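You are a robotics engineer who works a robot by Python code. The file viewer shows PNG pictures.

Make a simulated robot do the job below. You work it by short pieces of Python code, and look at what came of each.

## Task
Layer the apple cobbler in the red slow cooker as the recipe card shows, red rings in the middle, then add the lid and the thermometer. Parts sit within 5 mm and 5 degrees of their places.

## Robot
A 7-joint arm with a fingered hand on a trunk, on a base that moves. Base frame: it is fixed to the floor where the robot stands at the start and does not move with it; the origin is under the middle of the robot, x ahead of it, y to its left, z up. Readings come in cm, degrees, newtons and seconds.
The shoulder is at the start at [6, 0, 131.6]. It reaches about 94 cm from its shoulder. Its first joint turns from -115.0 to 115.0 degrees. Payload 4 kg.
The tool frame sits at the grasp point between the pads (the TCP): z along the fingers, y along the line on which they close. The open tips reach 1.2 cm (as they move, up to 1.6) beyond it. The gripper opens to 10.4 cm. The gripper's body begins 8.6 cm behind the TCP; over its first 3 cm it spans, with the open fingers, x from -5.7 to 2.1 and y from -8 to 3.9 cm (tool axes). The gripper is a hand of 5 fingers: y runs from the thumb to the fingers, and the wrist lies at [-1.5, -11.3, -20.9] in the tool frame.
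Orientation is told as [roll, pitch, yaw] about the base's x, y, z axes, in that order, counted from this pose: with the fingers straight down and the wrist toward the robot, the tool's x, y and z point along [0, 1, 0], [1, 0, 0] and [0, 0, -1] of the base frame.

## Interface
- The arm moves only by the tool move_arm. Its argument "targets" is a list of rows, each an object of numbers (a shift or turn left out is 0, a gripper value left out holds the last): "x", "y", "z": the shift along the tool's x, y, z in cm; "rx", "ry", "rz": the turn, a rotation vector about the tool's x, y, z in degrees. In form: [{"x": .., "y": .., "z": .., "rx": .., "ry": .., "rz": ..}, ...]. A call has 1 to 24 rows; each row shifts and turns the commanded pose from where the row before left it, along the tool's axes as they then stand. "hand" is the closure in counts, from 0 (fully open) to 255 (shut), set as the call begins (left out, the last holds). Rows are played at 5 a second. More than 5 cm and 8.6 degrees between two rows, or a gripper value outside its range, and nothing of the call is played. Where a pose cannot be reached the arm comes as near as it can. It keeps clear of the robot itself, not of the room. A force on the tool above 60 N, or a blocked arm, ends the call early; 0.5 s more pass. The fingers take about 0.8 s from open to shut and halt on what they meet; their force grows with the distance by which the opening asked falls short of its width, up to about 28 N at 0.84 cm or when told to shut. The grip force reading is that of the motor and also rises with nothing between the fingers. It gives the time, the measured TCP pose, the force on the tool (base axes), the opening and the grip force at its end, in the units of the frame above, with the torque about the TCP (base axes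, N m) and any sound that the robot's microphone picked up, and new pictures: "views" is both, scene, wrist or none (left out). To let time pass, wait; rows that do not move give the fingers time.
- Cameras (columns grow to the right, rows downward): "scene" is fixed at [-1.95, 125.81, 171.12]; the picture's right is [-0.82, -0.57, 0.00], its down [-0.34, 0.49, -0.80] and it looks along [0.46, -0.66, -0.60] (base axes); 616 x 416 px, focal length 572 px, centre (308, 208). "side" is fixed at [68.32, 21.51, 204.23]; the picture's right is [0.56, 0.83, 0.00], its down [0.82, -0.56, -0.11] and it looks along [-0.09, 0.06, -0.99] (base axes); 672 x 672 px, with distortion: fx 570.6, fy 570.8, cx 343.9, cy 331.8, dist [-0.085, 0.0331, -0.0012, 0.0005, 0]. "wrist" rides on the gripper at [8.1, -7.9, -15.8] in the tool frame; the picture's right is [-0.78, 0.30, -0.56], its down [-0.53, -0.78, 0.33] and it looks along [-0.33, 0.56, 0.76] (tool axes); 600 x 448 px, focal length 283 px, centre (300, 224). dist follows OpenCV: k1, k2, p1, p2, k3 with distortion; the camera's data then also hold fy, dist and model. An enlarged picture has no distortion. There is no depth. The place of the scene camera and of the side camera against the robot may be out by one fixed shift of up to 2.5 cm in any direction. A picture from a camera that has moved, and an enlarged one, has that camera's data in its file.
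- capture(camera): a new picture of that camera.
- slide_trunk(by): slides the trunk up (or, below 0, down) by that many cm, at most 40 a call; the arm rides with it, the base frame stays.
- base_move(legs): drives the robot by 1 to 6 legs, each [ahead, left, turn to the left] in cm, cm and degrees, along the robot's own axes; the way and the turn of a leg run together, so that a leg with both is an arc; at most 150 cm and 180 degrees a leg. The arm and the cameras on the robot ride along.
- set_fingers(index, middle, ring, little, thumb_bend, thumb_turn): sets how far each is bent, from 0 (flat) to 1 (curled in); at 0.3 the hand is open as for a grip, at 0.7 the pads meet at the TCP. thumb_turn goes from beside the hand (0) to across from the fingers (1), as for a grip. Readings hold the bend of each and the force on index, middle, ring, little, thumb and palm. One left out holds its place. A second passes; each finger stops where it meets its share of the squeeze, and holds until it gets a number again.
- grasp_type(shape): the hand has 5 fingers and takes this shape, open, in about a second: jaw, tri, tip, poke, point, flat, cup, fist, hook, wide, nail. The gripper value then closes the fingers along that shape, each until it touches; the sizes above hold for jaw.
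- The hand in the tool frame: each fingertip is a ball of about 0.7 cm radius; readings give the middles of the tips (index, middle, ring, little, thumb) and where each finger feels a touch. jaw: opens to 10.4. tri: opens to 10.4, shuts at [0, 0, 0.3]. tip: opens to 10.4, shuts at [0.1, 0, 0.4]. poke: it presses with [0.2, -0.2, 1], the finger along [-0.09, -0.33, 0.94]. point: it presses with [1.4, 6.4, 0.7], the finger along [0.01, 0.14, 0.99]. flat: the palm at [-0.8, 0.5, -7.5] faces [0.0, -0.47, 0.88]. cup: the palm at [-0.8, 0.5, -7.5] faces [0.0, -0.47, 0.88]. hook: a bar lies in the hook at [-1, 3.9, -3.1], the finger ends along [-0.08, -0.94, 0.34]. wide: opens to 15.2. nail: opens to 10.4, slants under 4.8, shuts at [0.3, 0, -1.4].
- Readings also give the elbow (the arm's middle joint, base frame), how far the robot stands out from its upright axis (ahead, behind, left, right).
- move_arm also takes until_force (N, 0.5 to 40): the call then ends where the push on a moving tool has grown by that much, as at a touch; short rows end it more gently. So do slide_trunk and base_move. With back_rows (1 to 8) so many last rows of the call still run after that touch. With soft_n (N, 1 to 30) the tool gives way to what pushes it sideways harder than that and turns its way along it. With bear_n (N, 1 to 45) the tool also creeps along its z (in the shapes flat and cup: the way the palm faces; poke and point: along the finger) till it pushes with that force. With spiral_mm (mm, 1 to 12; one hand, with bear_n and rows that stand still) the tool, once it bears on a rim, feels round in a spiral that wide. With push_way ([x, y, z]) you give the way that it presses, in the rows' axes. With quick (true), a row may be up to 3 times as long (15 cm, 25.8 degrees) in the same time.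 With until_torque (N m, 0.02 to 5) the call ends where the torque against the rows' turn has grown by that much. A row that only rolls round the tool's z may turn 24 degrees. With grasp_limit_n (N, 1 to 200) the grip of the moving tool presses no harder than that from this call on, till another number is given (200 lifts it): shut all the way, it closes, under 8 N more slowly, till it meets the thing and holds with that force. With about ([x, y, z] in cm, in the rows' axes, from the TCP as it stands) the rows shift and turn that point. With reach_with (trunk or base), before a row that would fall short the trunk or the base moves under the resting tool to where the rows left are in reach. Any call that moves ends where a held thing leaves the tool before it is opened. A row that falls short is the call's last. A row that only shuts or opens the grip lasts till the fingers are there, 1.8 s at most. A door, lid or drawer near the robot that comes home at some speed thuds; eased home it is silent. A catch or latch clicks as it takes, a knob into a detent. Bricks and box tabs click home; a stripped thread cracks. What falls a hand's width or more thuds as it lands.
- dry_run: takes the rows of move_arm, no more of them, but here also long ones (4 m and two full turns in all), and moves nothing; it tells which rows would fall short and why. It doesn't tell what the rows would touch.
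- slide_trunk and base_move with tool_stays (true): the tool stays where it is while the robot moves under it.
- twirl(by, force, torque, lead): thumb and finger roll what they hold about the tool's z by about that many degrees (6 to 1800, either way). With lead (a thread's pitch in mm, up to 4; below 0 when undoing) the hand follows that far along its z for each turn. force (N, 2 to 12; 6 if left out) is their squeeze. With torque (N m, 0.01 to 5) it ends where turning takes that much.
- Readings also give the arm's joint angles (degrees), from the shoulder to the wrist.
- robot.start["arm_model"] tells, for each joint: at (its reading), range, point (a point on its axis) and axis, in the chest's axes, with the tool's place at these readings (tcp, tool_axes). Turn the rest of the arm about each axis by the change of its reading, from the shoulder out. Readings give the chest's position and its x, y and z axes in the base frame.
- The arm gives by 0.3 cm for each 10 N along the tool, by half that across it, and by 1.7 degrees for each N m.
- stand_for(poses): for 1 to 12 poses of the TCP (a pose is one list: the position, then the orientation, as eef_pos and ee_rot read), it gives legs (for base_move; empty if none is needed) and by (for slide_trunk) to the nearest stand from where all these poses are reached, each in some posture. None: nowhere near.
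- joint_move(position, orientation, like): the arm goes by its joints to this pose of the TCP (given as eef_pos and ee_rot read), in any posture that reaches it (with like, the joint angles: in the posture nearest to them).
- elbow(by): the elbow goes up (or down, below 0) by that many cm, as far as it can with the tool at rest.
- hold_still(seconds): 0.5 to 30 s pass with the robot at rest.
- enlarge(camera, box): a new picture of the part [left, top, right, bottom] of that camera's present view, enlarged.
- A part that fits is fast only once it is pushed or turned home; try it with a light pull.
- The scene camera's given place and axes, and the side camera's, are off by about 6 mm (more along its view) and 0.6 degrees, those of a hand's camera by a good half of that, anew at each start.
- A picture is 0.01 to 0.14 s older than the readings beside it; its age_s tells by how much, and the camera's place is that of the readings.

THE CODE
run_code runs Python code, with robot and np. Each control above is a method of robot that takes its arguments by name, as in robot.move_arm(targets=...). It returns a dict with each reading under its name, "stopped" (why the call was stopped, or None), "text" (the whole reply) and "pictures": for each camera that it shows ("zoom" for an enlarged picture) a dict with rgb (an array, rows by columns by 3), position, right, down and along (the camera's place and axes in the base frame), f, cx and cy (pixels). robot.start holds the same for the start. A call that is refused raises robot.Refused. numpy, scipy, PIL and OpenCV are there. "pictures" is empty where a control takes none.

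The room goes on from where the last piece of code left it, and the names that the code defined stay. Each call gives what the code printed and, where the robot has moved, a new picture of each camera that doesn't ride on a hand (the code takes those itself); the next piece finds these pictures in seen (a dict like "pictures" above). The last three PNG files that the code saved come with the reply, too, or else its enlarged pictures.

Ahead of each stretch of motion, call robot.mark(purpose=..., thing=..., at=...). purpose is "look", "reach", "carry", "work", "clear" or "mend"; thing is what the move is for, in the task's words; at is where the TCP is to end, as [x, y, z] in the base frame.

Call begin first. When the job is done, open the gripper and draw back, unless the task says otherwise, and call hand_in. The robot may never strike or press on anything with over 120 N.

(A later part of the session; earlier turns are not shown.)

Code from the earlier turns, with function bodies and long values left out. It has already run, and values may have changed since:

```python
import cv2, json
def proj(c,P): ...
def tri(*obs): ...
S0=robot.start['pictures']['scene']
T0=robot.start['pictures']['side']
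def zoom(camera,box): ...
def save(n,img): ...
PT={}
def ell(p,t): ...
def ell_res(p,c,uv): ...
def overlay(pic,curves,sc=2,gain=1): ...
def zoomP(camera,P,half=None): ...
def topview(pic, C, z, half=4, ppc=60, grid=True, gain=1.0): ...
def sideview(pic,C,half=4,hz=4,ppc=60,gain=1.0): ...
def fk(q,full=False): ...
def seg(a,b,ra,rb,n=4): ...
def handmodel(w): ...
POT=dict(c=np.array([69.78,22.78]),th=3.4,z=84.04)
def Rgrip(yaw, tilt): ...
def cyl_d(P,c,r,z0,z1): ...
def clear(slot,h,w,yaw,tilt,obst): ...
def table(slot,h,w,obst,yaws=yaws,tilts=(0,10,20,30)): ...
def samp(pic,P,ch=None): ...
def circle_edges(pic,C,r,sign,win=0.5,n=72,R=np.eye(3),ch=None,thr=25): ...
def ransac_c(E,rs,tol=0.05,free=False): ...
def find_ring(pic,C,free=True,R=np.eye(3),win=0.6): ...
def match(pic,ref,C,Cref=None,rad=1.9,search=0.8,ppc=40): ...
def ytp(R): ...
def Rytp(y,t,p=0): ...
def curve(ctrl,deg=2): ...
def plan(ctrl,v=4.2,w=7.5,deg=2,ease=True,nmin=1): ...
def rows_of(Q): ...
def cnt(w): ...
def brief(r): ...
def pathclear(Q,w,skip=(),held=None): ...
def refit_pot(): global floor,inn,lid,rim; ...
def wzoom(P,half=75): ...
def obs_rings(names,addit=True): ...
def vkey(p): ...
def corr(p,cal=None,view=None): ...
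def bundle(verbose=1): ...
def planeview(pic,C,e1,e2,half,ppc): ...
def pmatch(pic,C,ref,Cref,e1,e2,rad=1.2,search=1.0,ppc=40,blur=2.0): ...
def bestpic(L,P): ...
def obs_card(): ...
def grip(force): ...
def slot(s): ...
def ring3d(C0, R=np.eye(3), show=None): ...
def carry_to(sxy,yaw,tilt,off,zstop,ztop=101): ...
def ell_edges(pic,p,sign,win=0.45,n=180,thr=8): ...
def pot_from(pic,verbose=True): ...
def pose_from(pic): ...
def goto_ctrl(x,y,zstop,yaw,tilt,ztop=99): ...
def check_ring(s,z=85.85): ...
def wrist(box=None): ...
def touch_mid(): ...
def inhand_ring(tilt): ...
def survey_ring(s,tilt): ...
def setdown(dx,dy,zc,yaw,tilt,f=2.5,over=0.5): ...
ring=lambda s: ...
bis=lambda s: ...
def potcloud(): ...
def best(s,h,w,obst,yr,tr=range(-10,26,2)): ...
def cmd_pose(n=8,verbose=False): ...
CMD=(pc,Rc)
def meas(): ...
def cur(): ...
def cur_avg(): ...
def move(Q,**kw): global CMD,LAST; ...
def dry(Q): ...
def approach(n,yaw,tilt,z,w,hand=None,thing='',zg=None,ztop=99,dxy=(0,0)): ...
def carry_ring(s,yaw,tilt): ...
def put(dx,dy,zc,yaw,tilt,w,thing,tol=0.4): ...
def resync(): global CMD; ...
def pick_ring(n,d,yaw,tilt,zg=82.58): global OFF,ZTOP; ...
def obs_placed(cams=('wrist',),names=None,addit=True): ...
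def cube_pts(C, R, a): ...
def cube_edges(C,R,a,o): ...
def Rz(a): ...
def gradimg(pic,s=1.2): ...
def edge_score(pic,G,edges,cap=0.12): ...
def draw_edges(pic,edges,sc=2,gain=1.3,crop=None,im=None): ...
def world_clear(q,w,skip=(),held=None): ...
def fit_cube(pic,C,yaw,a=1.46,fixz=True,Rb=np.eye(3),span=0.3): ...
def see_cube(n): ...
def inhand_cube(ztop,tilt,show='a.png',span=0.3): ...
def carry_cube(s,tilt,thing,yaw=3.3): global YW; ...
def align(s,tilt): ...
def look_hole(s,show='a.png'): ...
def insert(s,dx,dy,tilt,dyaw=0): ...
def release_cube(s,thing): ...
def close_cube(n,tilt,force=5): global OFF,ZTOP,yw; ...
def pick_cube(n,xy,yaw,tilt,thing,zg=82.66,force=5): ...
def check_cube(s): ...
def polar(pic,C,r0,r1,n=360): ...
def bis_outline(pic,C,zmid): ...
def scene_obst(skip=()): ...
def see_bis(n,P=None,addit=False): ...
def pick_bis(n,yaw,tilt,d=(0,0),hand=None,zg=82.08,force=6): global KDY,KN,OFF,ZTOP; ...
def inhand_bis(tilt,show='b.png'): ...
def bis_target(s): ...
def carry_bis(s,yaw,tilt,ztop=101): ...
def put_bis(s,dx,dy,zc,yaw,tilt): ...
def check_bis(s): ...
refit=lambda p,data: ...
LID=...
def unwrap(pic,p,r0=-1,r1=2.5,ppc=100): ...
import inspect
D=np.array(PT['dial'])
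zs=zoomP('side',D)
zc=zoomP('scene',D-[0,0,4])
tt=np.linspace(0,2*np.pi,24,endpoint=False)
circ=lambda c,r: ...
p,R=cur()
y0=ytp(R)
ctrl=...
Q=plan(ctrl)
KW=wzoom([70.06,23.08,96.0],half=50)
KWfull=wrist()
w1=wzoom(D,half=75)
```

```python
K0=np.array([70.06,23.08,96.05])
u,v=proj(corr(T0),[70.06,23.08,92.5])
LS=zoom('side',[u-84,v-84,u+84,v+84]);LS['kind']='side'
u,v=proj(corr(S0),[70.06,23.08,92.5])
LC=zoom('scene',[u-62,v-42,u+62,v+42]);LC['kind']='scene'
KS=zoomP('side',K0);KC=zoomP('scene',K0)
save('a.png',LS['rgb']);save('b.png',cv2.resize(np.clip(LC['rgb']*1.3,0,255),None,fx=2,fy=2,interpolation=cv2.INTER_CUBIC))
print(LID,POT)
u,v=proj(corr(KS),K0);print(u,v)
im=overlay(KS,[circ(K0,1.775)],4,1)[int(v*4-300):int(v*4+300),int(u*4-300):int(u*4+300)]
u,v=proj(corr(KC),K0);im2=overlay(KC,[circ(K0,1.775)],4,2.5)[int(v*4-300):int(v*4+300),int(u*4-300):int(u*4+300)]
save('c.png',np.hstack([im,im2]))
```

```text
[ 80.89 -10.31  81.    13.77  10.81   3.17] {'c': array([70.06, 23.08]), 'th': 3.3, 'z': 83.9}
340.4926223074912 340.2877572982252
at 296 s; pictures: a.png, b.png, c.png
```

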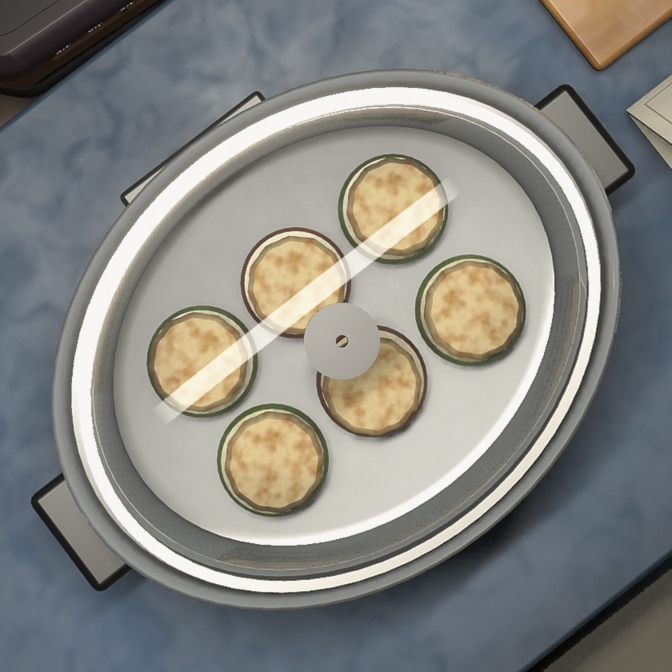

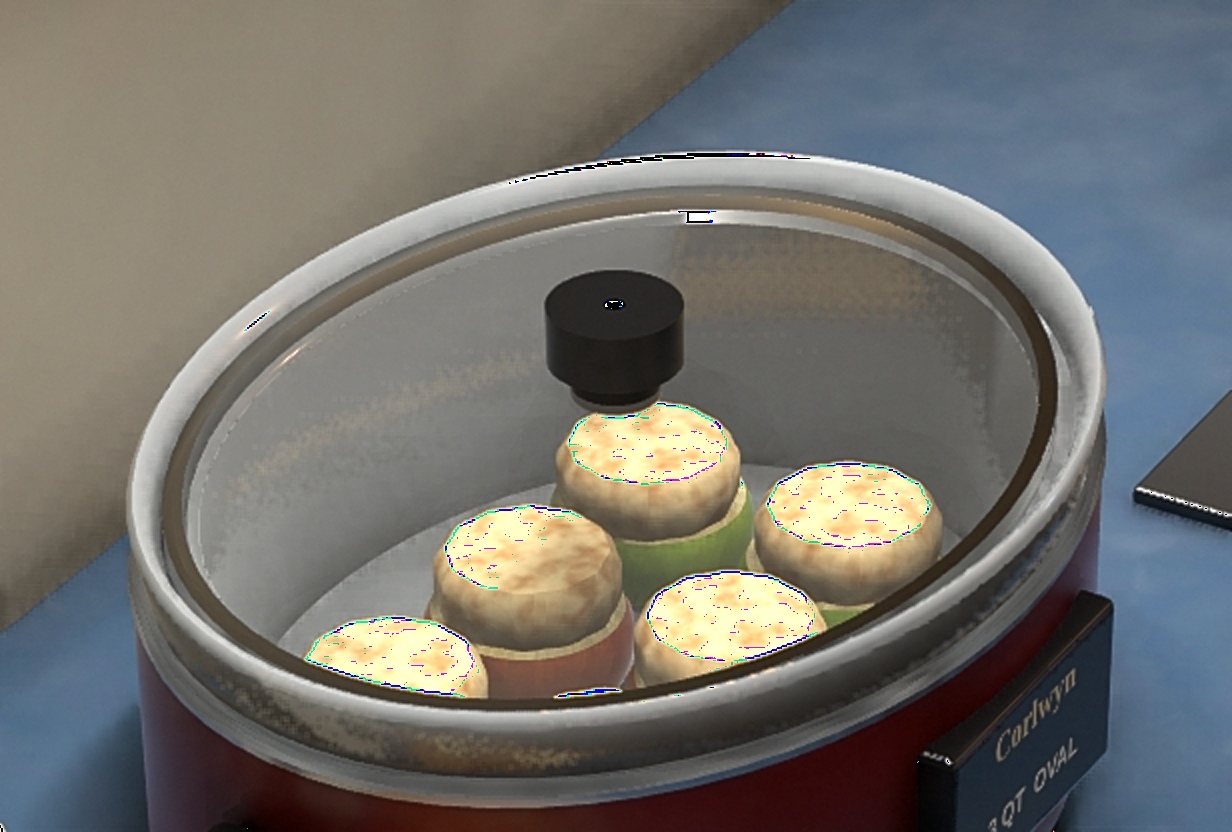

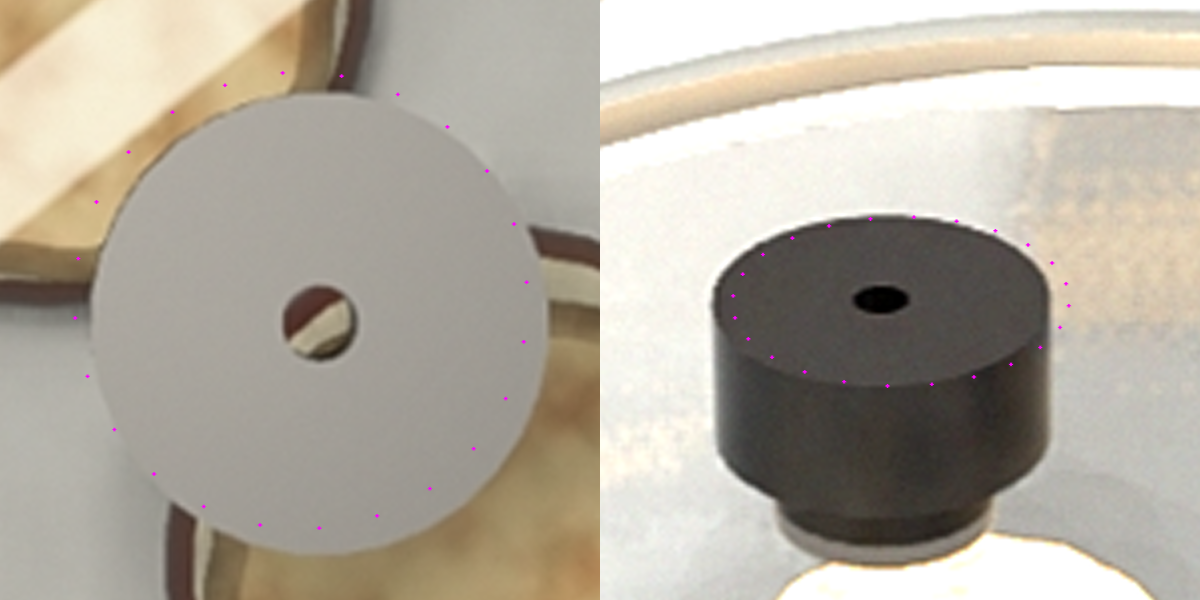

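```python
u,v=proj(corr(KS),K0);us,vs=(int(u*4-300)+320.5)/4,(int(v*4-300)+324)/4
u,v=proj(corr(KC),K0);uc,vc=(int(u*4-300)+281.5)/4,(int(v*4-300)+300)/4
print(tri((corr(KS),us,vs),(corr(KC),uc,vc)))
H,res=tri((corr(KS),us,vs),(corr(KC),uc,vc),(corr(KW),293,210.5));print(H,res)
print(tri((corr(KS),us,vs),(corr(KW),293,210.5)),corr(T0)['position'])
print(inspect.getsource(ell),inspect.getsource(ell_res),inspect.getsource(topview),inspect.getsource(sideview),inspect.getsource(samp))
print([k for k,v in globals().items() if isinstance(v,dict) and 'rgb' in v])
print(PT)
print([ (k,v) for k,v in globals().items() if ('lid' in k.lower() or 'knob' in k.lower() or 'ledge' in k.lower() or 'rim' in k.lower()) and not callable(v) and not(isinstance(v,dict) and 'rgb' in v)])
```

```text
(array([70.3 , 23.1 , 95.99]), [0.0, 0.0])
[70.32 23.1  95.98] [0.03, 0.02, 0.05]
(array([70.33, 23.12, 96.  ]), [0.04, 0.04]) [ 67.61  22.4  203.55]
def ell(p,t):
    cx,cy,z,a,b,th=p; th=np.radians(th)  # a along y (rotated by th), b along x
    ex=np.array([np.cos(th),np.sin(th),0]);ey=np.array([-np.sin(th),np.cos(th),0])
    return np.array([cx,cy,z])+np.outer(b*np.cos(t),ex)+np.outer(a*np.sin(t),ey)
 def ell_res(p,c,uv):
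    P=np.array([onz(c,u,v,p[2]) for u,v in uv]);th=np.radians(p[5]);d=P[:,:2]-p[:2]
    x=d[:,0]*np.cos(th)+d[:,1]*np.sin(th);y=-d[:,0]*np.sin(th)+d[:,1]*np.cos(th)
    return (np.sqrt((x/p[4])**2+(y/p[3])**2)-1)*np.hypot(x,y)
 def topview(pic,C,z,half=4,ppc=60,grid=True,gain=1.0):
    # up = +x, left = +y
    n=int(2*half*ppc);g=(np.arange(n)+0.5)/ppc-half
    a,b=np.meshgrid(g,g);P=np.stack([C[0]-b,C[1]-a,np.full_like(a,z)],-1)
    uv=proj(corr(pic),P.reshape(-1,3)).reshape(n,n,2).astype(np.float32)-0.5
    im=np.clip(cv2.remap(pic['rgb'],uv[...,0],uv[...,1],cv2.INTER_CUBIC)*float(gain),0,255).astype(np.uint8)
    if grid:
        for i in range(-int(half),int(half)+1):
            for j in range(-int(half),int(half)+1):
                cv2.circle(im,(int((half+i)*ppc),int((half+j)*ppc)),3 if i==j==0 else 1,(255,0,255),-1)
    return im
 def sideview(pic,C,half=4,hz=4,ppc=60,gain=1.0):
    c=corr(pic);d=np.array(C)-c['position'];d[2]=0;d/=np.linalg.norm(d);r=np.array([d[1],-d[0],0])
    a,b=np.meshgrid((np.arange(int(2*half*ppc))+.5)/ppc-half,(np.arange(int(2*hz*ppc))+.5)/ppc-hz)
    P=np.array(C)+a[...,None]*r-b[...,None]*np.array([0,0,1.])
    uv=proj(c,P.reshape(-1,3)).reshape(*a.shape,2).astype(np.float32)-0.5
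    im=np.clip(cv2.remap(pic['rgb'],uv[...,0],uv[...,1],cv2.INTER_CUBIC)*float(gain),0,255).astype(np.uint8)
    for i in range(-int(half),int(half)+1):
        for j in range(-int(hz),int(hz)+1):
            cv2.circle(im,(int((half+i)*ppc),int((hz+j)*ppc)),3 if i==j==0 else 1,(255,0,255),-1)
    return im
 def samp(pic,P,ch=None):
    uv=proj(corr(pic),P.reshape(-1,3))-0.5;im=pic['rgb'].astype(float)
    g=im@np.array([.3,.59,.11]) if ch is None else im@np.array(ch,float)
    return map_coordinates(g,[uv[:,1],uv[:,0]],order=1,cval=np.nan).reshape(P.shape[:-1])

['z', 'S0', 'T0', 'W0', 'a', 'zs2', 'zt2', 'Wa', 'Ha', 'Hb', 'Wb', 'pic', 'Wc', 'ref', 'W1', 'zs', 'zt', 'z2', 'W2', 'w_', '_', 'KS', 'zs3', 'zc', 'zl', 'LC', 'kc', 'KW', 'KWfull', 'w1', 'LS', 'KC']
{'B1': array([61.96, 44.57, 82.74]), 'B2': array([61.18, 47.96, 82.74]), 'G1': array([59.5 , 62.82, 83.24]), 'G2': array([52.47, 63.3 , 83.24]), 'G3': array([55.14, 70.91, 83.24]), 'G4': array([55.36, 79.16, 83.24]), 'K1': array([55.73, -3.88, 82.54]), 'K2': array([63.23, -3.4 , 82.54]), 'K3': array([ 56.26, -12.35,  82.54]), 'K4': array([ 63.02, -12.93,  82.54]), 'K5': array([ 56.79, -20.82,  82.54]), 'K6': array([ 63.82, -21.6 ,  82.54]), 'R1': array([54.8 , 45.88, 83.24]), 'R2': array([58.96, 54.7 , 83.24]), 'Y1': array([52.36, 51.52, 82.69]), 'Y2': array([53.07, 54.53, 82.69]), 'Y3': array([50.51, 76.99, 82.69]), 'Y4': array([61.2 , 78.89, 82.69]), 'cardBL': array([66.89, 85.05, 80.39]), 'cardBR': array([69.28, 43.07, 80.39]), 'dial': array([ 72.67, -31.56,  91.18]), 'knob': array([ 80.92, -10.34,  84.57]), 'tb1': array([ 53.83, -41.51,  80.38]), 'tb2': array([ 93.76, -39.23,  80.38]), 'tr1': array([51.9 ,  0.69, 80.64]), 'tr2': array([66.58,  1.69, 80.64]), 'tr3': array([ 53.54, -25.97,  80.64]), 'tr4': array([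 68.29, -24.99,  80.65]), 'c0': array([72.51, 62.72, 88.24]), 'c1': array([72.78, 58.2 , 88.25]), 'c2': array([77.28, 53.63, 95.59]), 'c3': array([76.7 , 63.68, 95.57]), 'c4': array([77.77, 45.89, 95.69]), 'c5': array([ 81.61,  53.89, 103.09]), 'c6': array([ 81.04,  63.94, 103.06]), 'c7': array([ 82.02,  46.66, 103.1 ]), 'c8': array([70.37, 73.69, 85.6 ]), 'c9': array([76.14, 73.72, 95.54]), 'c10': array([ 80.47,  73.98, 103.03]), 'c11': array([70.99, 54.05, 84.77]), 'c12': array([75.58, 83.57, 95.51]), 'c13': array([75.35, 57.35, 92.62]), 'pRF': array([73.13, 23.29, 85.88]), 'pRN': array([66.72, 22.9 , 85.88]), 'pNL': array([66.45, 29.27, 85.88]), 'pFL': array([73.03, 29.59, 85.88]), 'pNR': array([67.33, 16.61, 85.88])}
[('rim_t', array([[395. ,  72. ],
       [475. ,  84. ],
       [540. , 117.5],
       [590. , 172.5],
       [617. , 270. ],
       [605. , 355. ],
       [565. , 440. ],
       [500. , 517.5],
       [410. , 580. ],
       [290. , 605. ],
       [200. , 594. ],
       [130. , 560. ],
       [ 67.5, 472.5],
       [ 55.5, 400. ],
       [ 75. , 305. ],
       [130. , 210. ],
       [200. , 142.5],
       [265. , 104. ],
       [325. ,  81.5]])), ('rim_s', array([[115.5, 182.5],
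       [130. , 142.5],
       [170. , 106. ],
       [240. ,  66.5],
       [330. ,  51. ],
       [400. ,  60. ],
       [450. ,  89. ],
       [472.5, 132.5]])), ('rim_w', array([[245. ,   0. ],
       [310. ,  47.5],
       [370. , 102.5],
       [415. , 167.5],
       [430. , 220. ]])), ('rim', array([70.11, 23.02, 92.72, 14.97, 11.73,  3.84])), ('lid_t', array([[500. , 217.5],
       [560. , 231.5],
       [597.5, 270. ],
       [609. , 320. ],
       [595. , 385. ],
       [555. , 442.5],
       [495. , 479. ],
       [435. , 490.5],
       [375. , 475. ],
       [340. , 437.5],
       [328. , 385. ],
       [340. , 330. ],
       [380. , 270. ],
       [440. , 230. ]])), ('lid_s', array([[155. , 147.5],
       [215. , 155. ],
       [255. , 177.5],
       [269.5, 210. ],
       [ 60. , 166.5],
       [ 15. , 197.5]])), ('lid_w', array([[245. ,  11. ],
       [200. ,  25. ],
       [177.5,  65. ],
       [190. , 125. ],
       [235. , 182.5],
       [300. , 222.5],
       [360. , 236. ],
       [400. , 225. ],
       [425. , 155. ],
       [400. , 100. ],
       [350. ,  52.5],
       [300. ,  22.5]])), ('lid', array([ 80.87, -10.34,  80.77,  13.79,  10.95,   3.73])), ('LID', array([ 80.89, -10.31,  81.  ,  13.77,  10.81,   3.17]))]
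at 296 s; pictures: none, as the robot has not moved
```

```python
def unroll(pic,p,win=1.6,ppc=50,n=1200,gain=1):
    t=np.linspace(0,2*np.pi,n,endpoint=False);P=ell(p,t);T=ell(p,t+1e-3)-P;N=np.c_[T[:,1],-T[:,0],0*t];N/=np.linalg.norm(N,axis=1)[:,None]
    rr=np.arange(win,-win,-1/ppc);G=P[None]+N[None]*rr[:,None,None]
    uv=proj(corr(pic),G.reshape(-1,3)).reshape(len(rr),n,2).astype(np.float32)-0.5
    im=np.clip(cv2.remap(pic['rgb'],uv[...,0],uv[...,1],cv2.INTER_CUBIC)*float(gain),0,255).astype(np.uint8)
    im[len(rr)//2,::12]=(255,0,255)
    return im
pl=np.array([H[0],H[1],81.0+H[2]-84.57,13.77,10.81,3.17]);print(pl)
KWfull['kind']='wrist'
save('a.png',np.vstack([unroll(LS,pl),unroll(LC,pl,gain=1.2),unroll(KWfull,pl,gain=1.3)]))
ims=[]
for P in [(81,23.7,92.4),(59.4,22.5,92.4)]:
    ims.append(zoomP('side',P)['rgb'])
save('b.png',np.hstack(ims))
ims=[]
for P in [(69.4,36.8,92.4),(71,9.3,92.4)]:
    ims.append(zoomP('side',P)['rgb'])
save('c.png',np.hstack(ims))
```

```text
[70.32 23.1  92.41 13.77 10.81  3.17]
at 296 s; pictures: a.png, b.png, c.png
```

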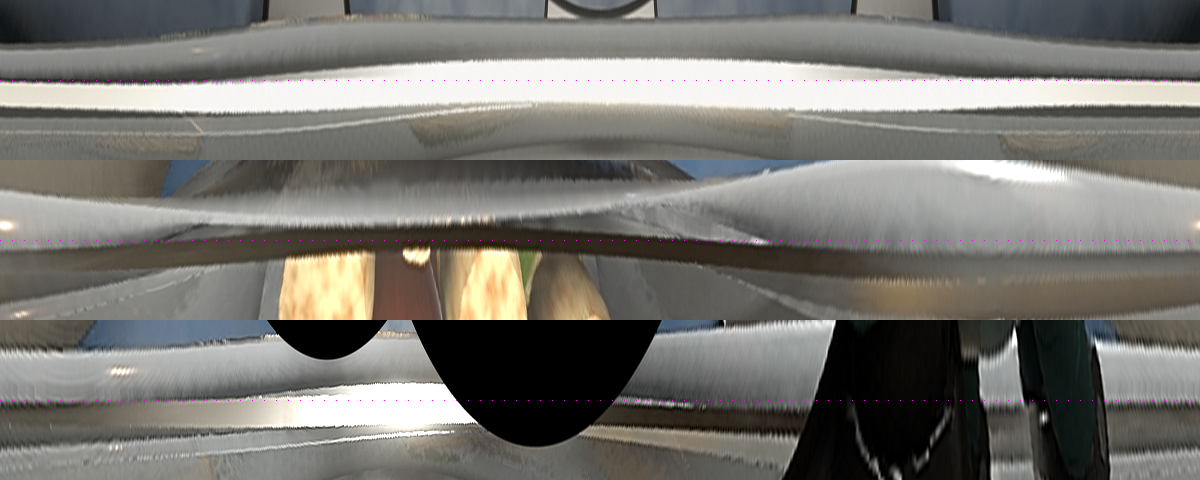

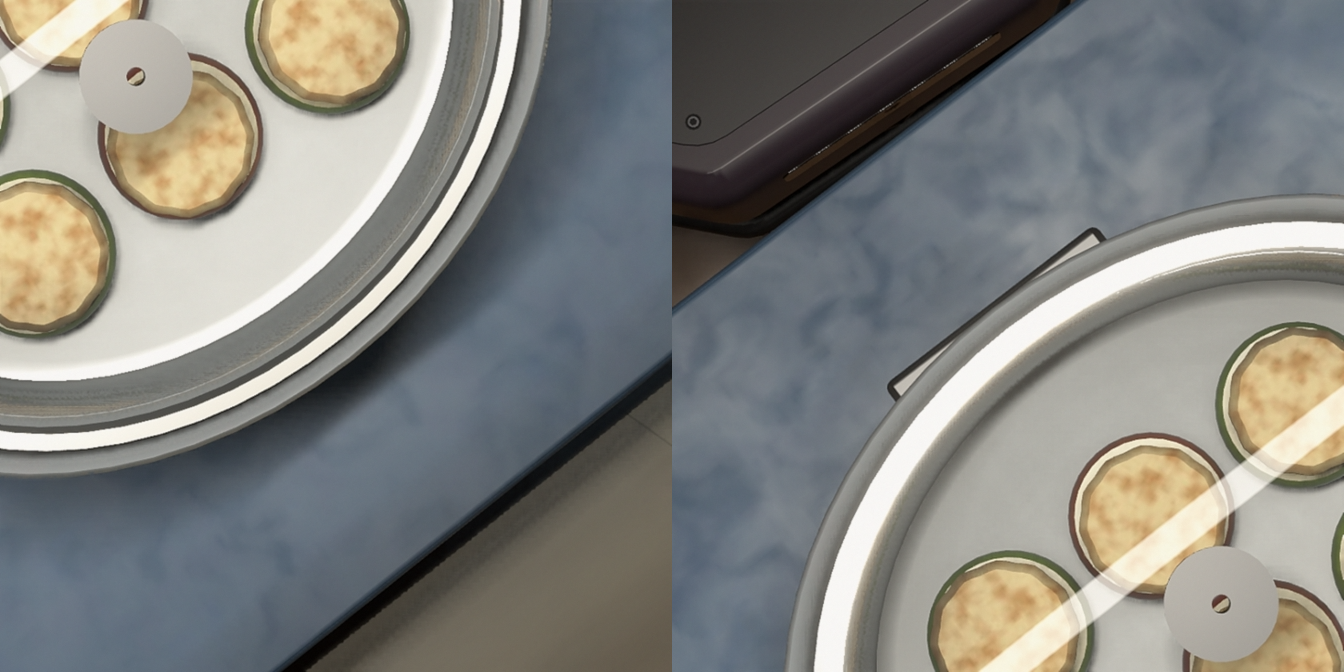

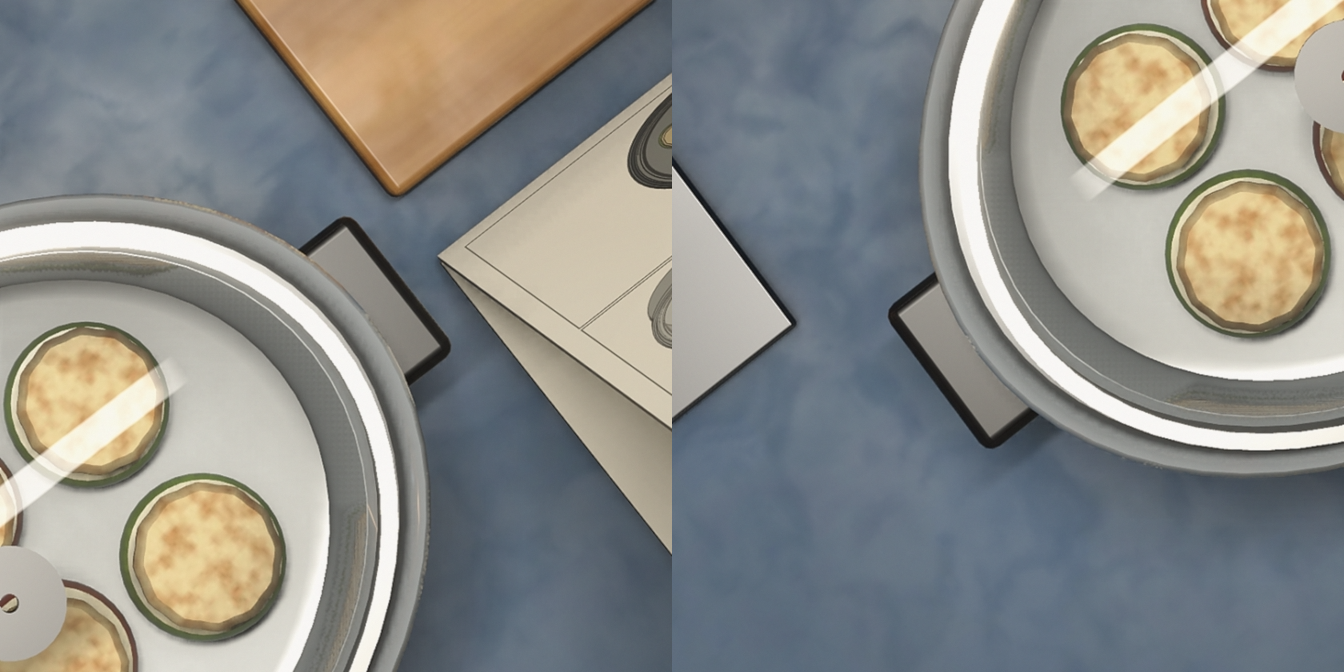

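```python
Rt=Rytp(-30,0,0);G=D-0.09*Rt[:,1];G[2]=90.98
Q=plan([[G[0],G[1],93,-30,0],[G[0],G[1],G[2],-30,0]],v=1.2,nmin=4);print(Q)
robot.mark(purpose="reach",thing="thermometer",at=[float(x) for x in G])
move(Q)
w2=wzoom(D,half=75);print(cur_avg()[0],G)
save('a.png',overlay(w2,[circ(D,1.45),circ(D-[0,0,1.25],1.45)],2,1.2))
zc=zoomP('scene',D-[0,0,3]);save('b.png',overlay(zc,[],2,2.0))
```

```text
[[ 72.65 -31.54  94.1  -30.    -0.     0.  ]
 [ 72.62 -31.53  93.2  -30.    -0.     0.  ]
 [ 72.6  -31.52  92.29 -30.    -0.     0.  ]
 [ 72.6  -31.51  91.39 -30.    -0.     0.  ]
 [ 72.59 -31.51  90.98 -30.     0.     0.  ]]
t 297.1 p [ 72.66 -31.42  90.99] ytp [-29.7  -0.1   0.3] F [-0.5, -0.3, -0.1] open 4.84 grip 0.1 [0.0, 0.0, 0.1, 0.1, 0.0, 0.1] stop None
   > joints allow a turn about the tool's z of: [70.0, -20.0]
   q [57.2, 78.2, 18.8, 38.1, -2.8, 31.1, -27.0] tips [0.85, 3.05, 0.35] [-0.02, -3.19, 0.34]
   meas-cmd [0.07 0.09 0.01] [ 0.3 -0.1  0.3]
[ 72.65 -31.43  90.99] [ 72.59 -31.51  90.98]
at 297 s; pictures: scene, side, a.png, b.png
```

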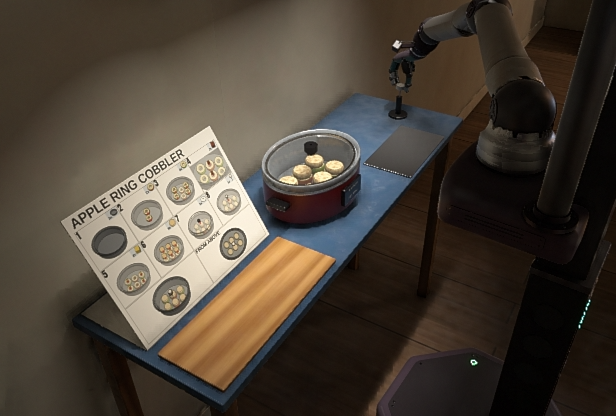

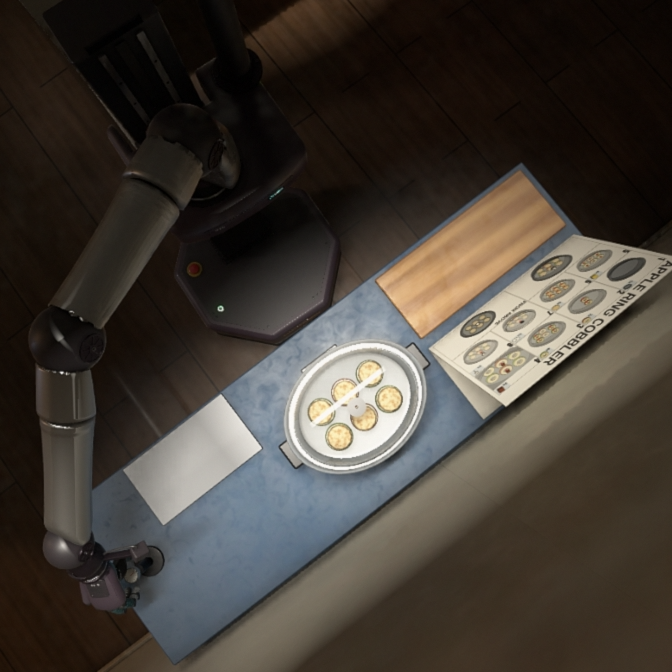

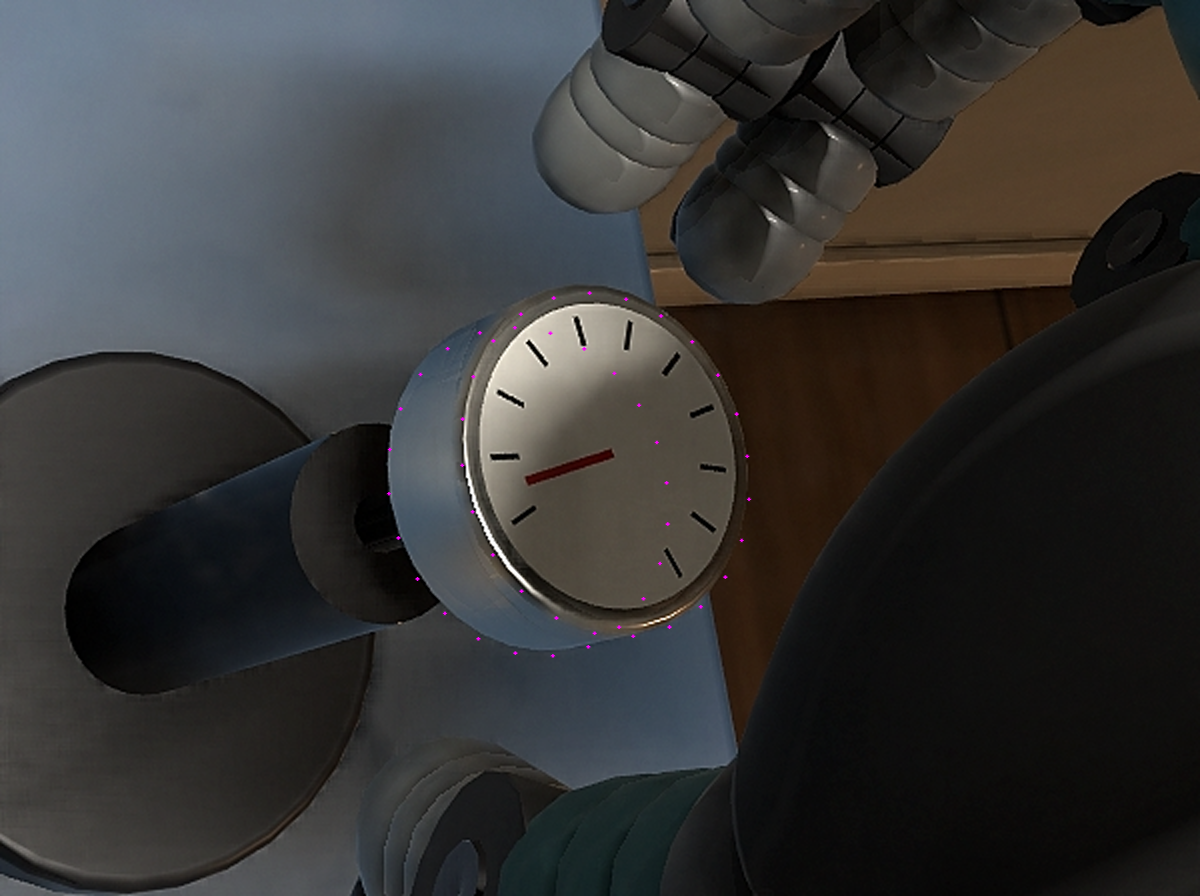

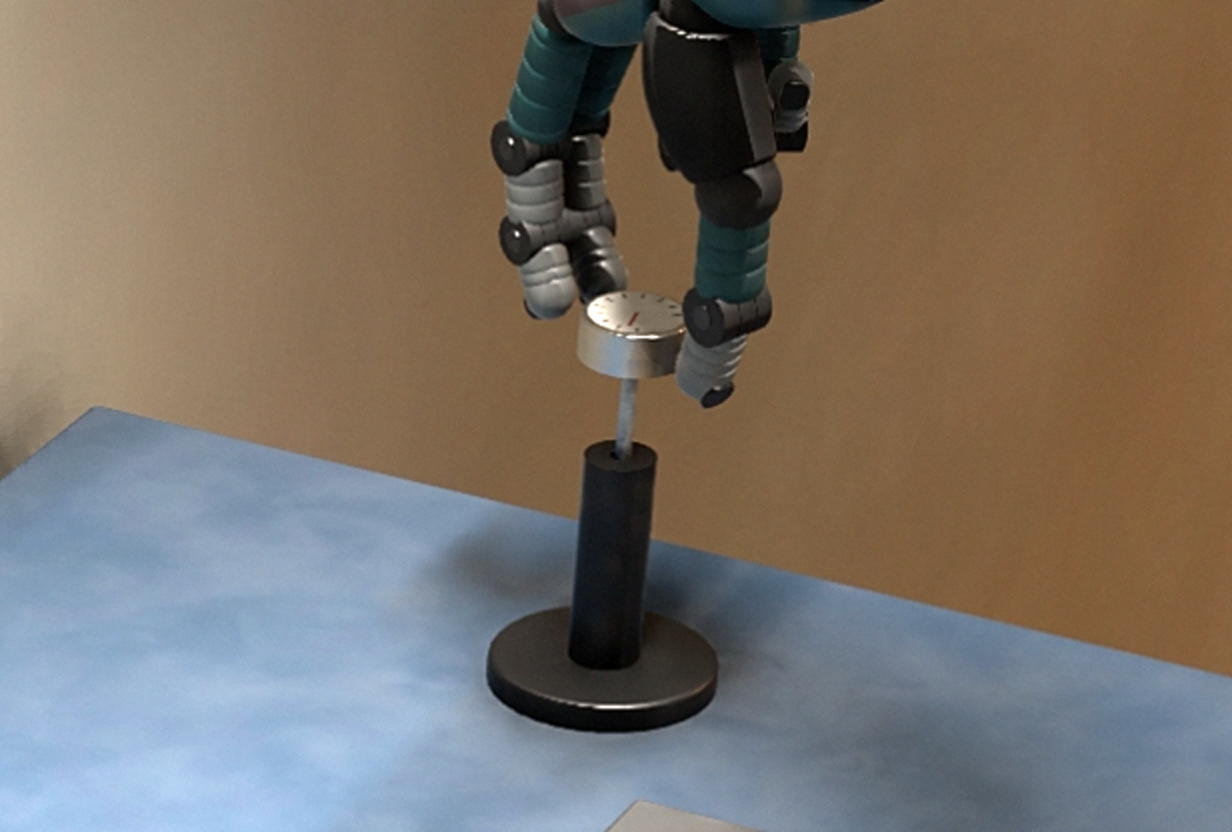

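```python
r=grip(7.5)
print(r['text'][:800])
w3=wzoom(D,half=75)
save('a.png',overlay(w3,[circ(D,1.45),circ(D-[0,0,1.25],1.45)],2,1.2))
zc2=zoomP('scene',D-[0,0,3]);save('b.png',overlay(zc2,[],2,2.0))
```

```text
t 299.0 p [ 72.65 -31.42  90.96] ytp [-29.8  -0.2   0.4] F [0.2, -0.3, 0.0] open 2.19 grip 6.3 [2.6, 2.5, 0.0, 0.1, 4.8, 0.0] stop None
   > mean force: [0.12, 0.08, 0.06]
   > touch: [[0.7, 1.21, 0.5], [-0.62, 1.28, 0.55], -, -, [0.12, -1.53, 0.31]]
   > joints allow a turn about the tool's z of: [70.0, -20.0]
   q [57.1, 78.3, 18.7, 38.1, -2.8, 31.1, -27.0] tips [0.95, 1.69, 0.44] [-0.02, -2.08, 0.29]
   meas-cmd [ 0.06  0.09 -0.02] [ 0.2 -0.2  0.4]
t: 299.0
eef_pos: [72.65, -31.42, 90.96]
ee_rot: [0.2, 0.4, -29.8]
wrist_force: [0.2, -0.3, 0.0]
mean force: [0.12, 0.08, 0.06]
moment: [-0.02, -0.01, 0.01]
opening: 2.19
finger_force: 6.3
shape: tri
bend: [0.62, 0.62, 0.99, 1.0, 0.6, 1.0]
finger forces: [2.6, 2.5, 0.0, 0.1, 4.8, 0.0]
fingertips: [[0.95, 1.69, 0.44], [-0.89, 1.83, 0.41], [-2.48, -0.74, -6.08], [-3.58, -0.8, -6.73], [-0.02, -2.08, 0.29]]
touch: [[0.7, 1.21, 0.5], [-0.62, 1.28, 0.55], -, -, [0.12, -1.53, 0.31]]
joint angles: [57.1, 78.3, 18.7, 38.1, -2.8, 31.1, -27.0]
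elbow: [39.28, -4.64, 126.27]
joints allow a turn about the tool's z of: [70.0, -20.0]
trunk travel left (down, up): [-77.4, 21.6]
robot x, y, heading: [14.64, 24.1, -0.1]
stands out: [62.8, 27.6, 27.6, 62.2]
chest position: [14.87, 23.93, 119.39]
chest axes: [
at 299 s; pictures: scene, side, a.png, b.png
```

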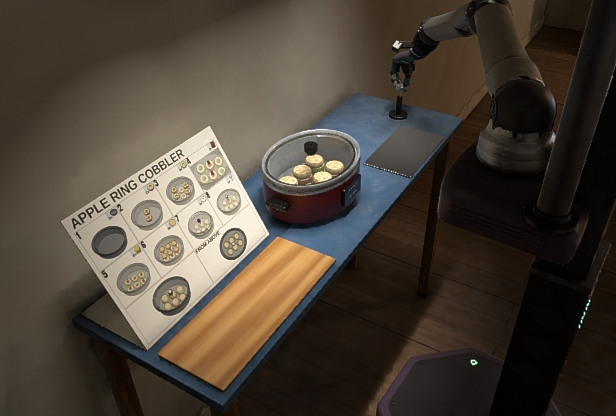

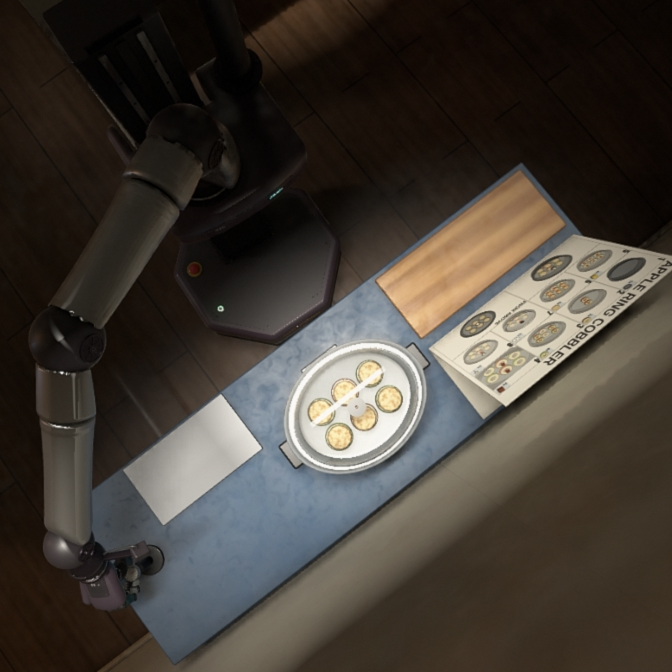

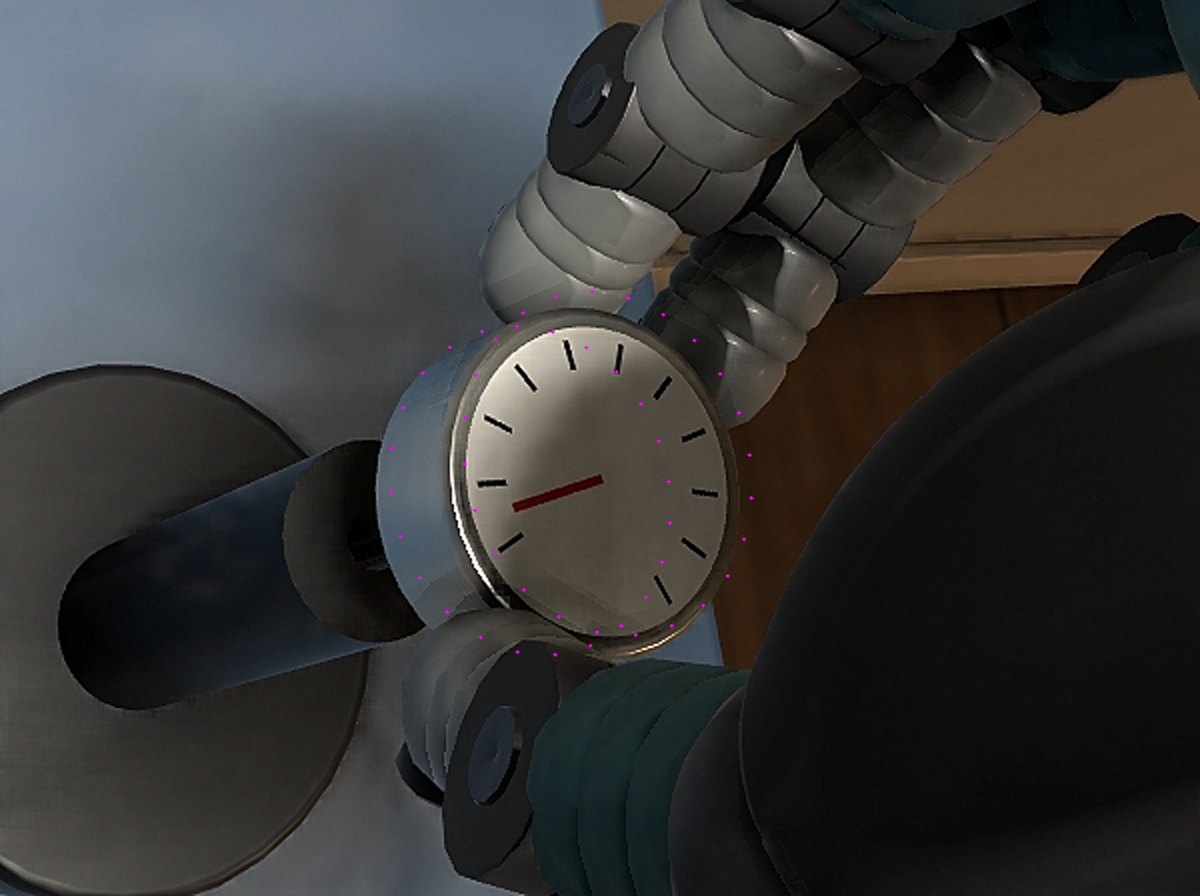

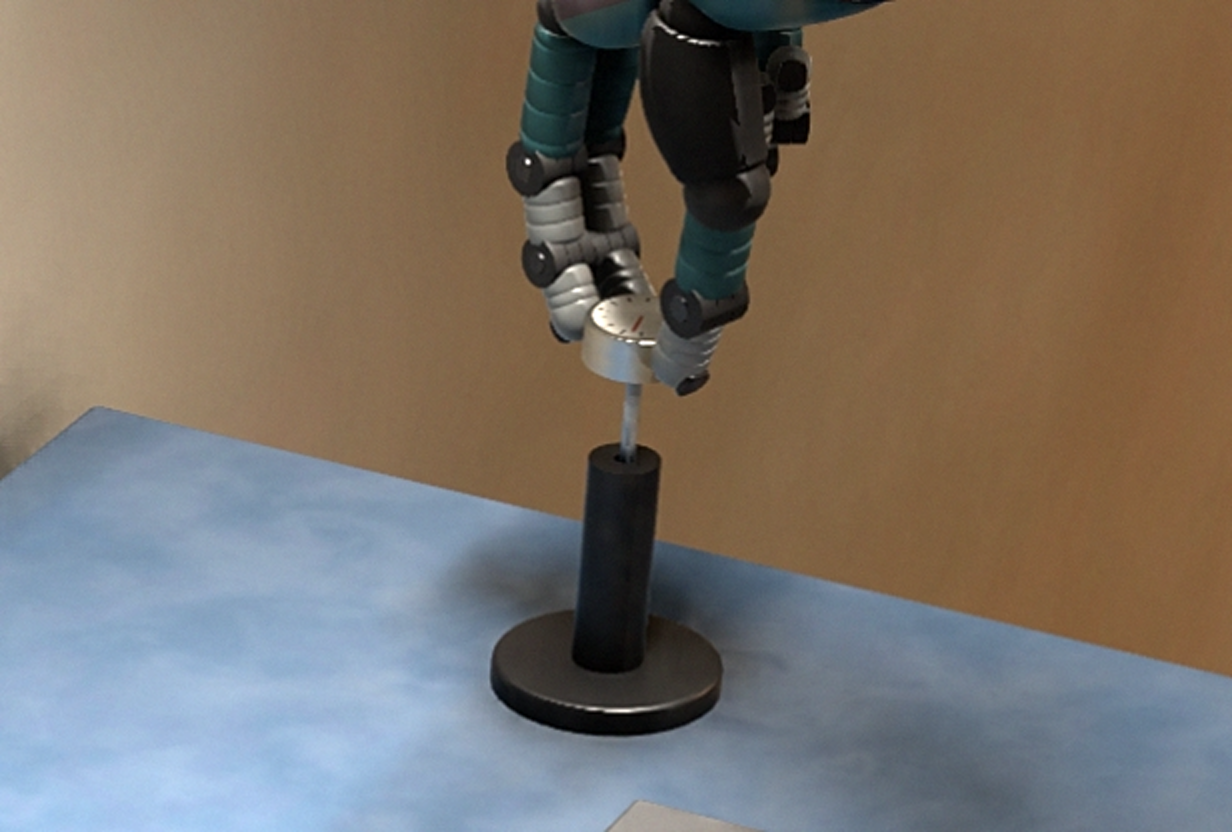

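```python
p,R=cur()
robot.mark(purpose="carry",thing="thermometer",at=[70.3,23.1,97.1])
Q=np.array([[p[0],p[1],p[2]+dz,-30,0,0] for dz in (0.3,0.8,1.4,2.1,2.8)])
r=move(Q)
zc3=zoomP('scene',D-[0,0,3]);save('b.png',overlay(zc3,[],2,2.0))
d=np.abs(zc3['rgb'].astype(float)-zc2['rgb'])[280:380,230:380].mean();print(d)
```

```text
t 300.7 p [ 72.58 -31.52  93.79] ytp [-29.8  -0.1   0.4] F [0.2, 0.1, -0.2] open 2.25 grip 7.4 [3.2, 3.9, 0.0, 0.0, 6.6, 0.0] stop None
   > touch: [[0.69, 1.17, 0.42], [-0.59, 1.29, 0.43], -, -, [0.1, -1.48, 0.32]]
   > joints allow a turn about the tool's z of: [80.0, -30.0]
   q [57.3, 75.0, 18.4, 39.7, -2.7, 32.5, -26.1] tips [0.81, 1.73, 0.41] [-0.02, -2.08, 0.29]
   meas-cmd [-0.01 -0.01  0.01] [ 0.2 -0.1  0.4]
2.005288888888889
at 301 s; pictures: scene, side, b.png
```

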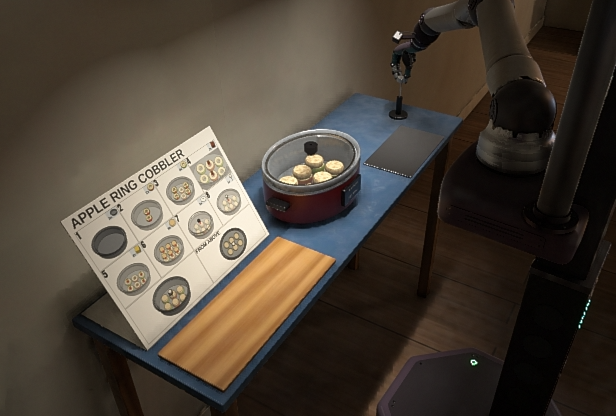

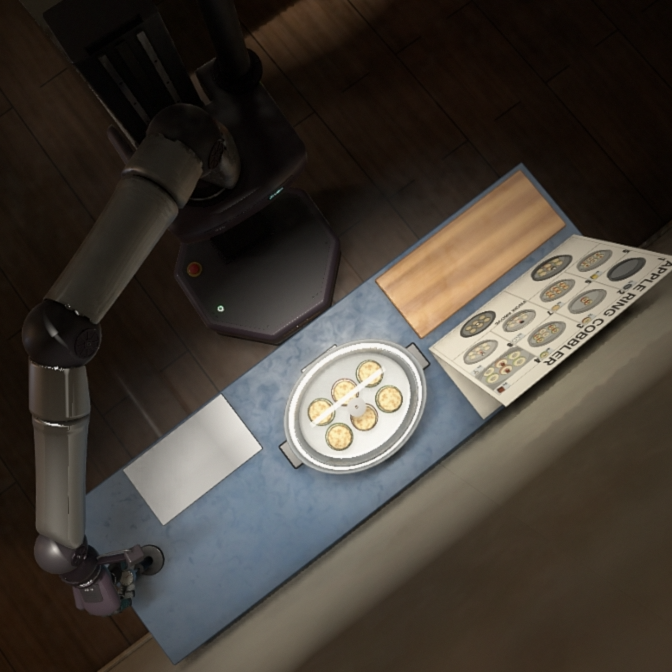

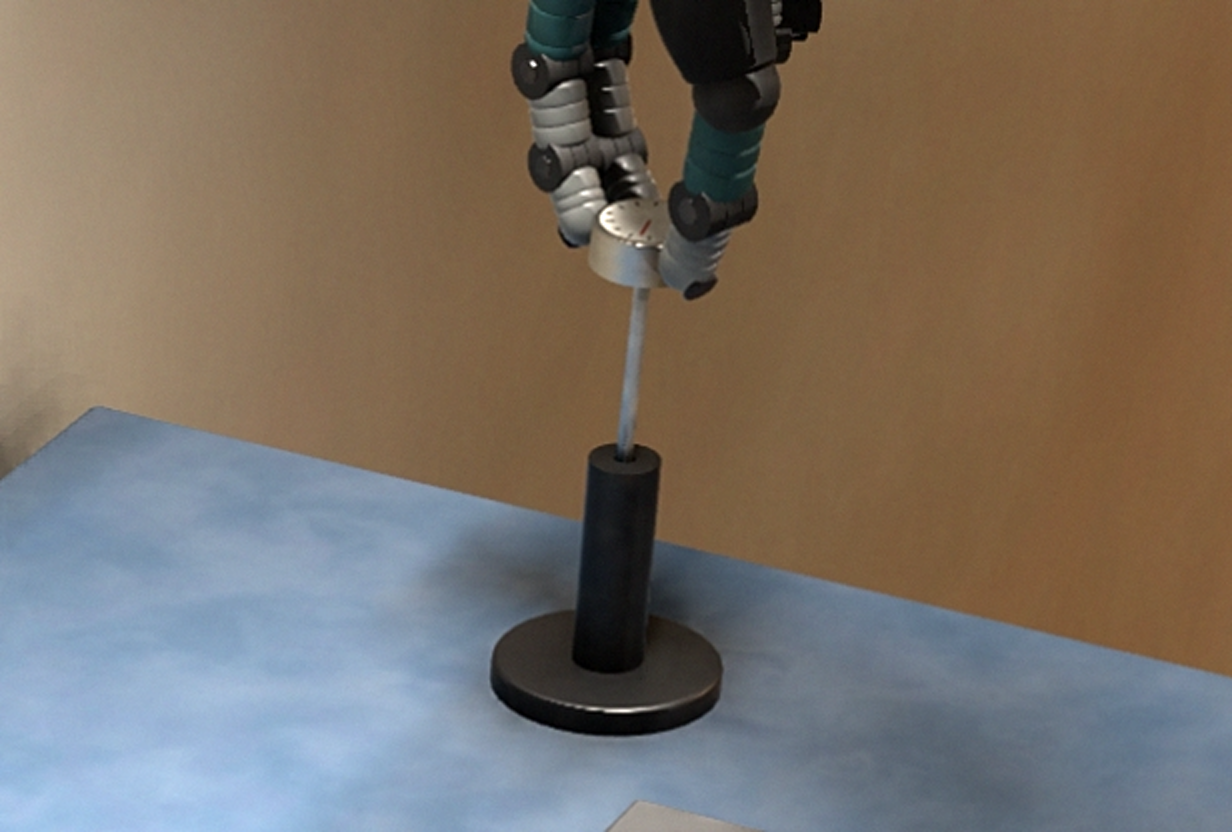

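```python
p,R=cur()
up=np.array([[p[0],p[1],z,-30,0,0] for z in (94.8,96.2,97.8,99.6)])
CMDs=CMD;CMD=(np.array([p[0],p[1],99.6]),R)
ctrl=[[p[0],p[1],106,-30,0],[p[0]-0.3,p[1]+7,110,-27,0],[H[0]+0.3,H[1]-8,110.5,-11,0],[H[0],H[1],110,-8,0],[H[0],H[1],108.0,-8,0]]
Q2=plan(ctrl,v=4.0);CMD=CMDs
Q=np.vstack([up,Q2]);print(Q,len(Q));print(dry(Q))
```

```text
[[ 72.59 -31.51  94.8  -30.     0.     0.  ]
 [ 72.59 -31.51  96.2  -30.     0.     0.  ]
 [ 72.59 -31.51  97.8  -30.     0.     0.  ]
 [ 72.59 -31.51  99.6  -30.     0.     0.  ]
 [ 72.59 -31.4  101.77 -29.95   0.     0.  ]
 [ 72.55 -30.51 105.19 -29.57   0.     0.  ]
 [ 72.44 -27.9  108.06 -28.45   0.     0.  ]
 [ 72.28 -24.11 109.1  -26.88   0.     0.  ]
 [ 72.11 -20.2  109.59 -25.28   0.     0.  ]
 [ 71.95 -16.26 109.88 -23.68   0.     0.  ]
 [ 71.78 -12.32 110.07 -22.08   0.     0.  ]
 [ 71.61  -8.38 110.19 -20.49   0.     0.  ]
 [ 71.45  -4.44 110.25 -18.89   0.     0.  ]
 [ 71.28  -0.49 110.3  -17.3    0.     0.  ]
 [ 71.12   3.45 110.34 -15.71   0.     0.  ]
 [ 70.95   7.4  110.36 -14.13   0.     0.  ]
 [ 70.79  11.34 110.37 -12.55   0.     0.  ]
 [ 70.63  15.29 110.35 -10.98   0.     0.  ]
 [ 70.47  19.23 110.24  -9.45   0.     0.  ]
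 [ 70.36  22.26 109.47  -8.32   0.     0.  ]
 [ 70.32  23.1  108.    -8.     0.     0.  ]] 21
True
at 301 s; pictures: scene, side
```

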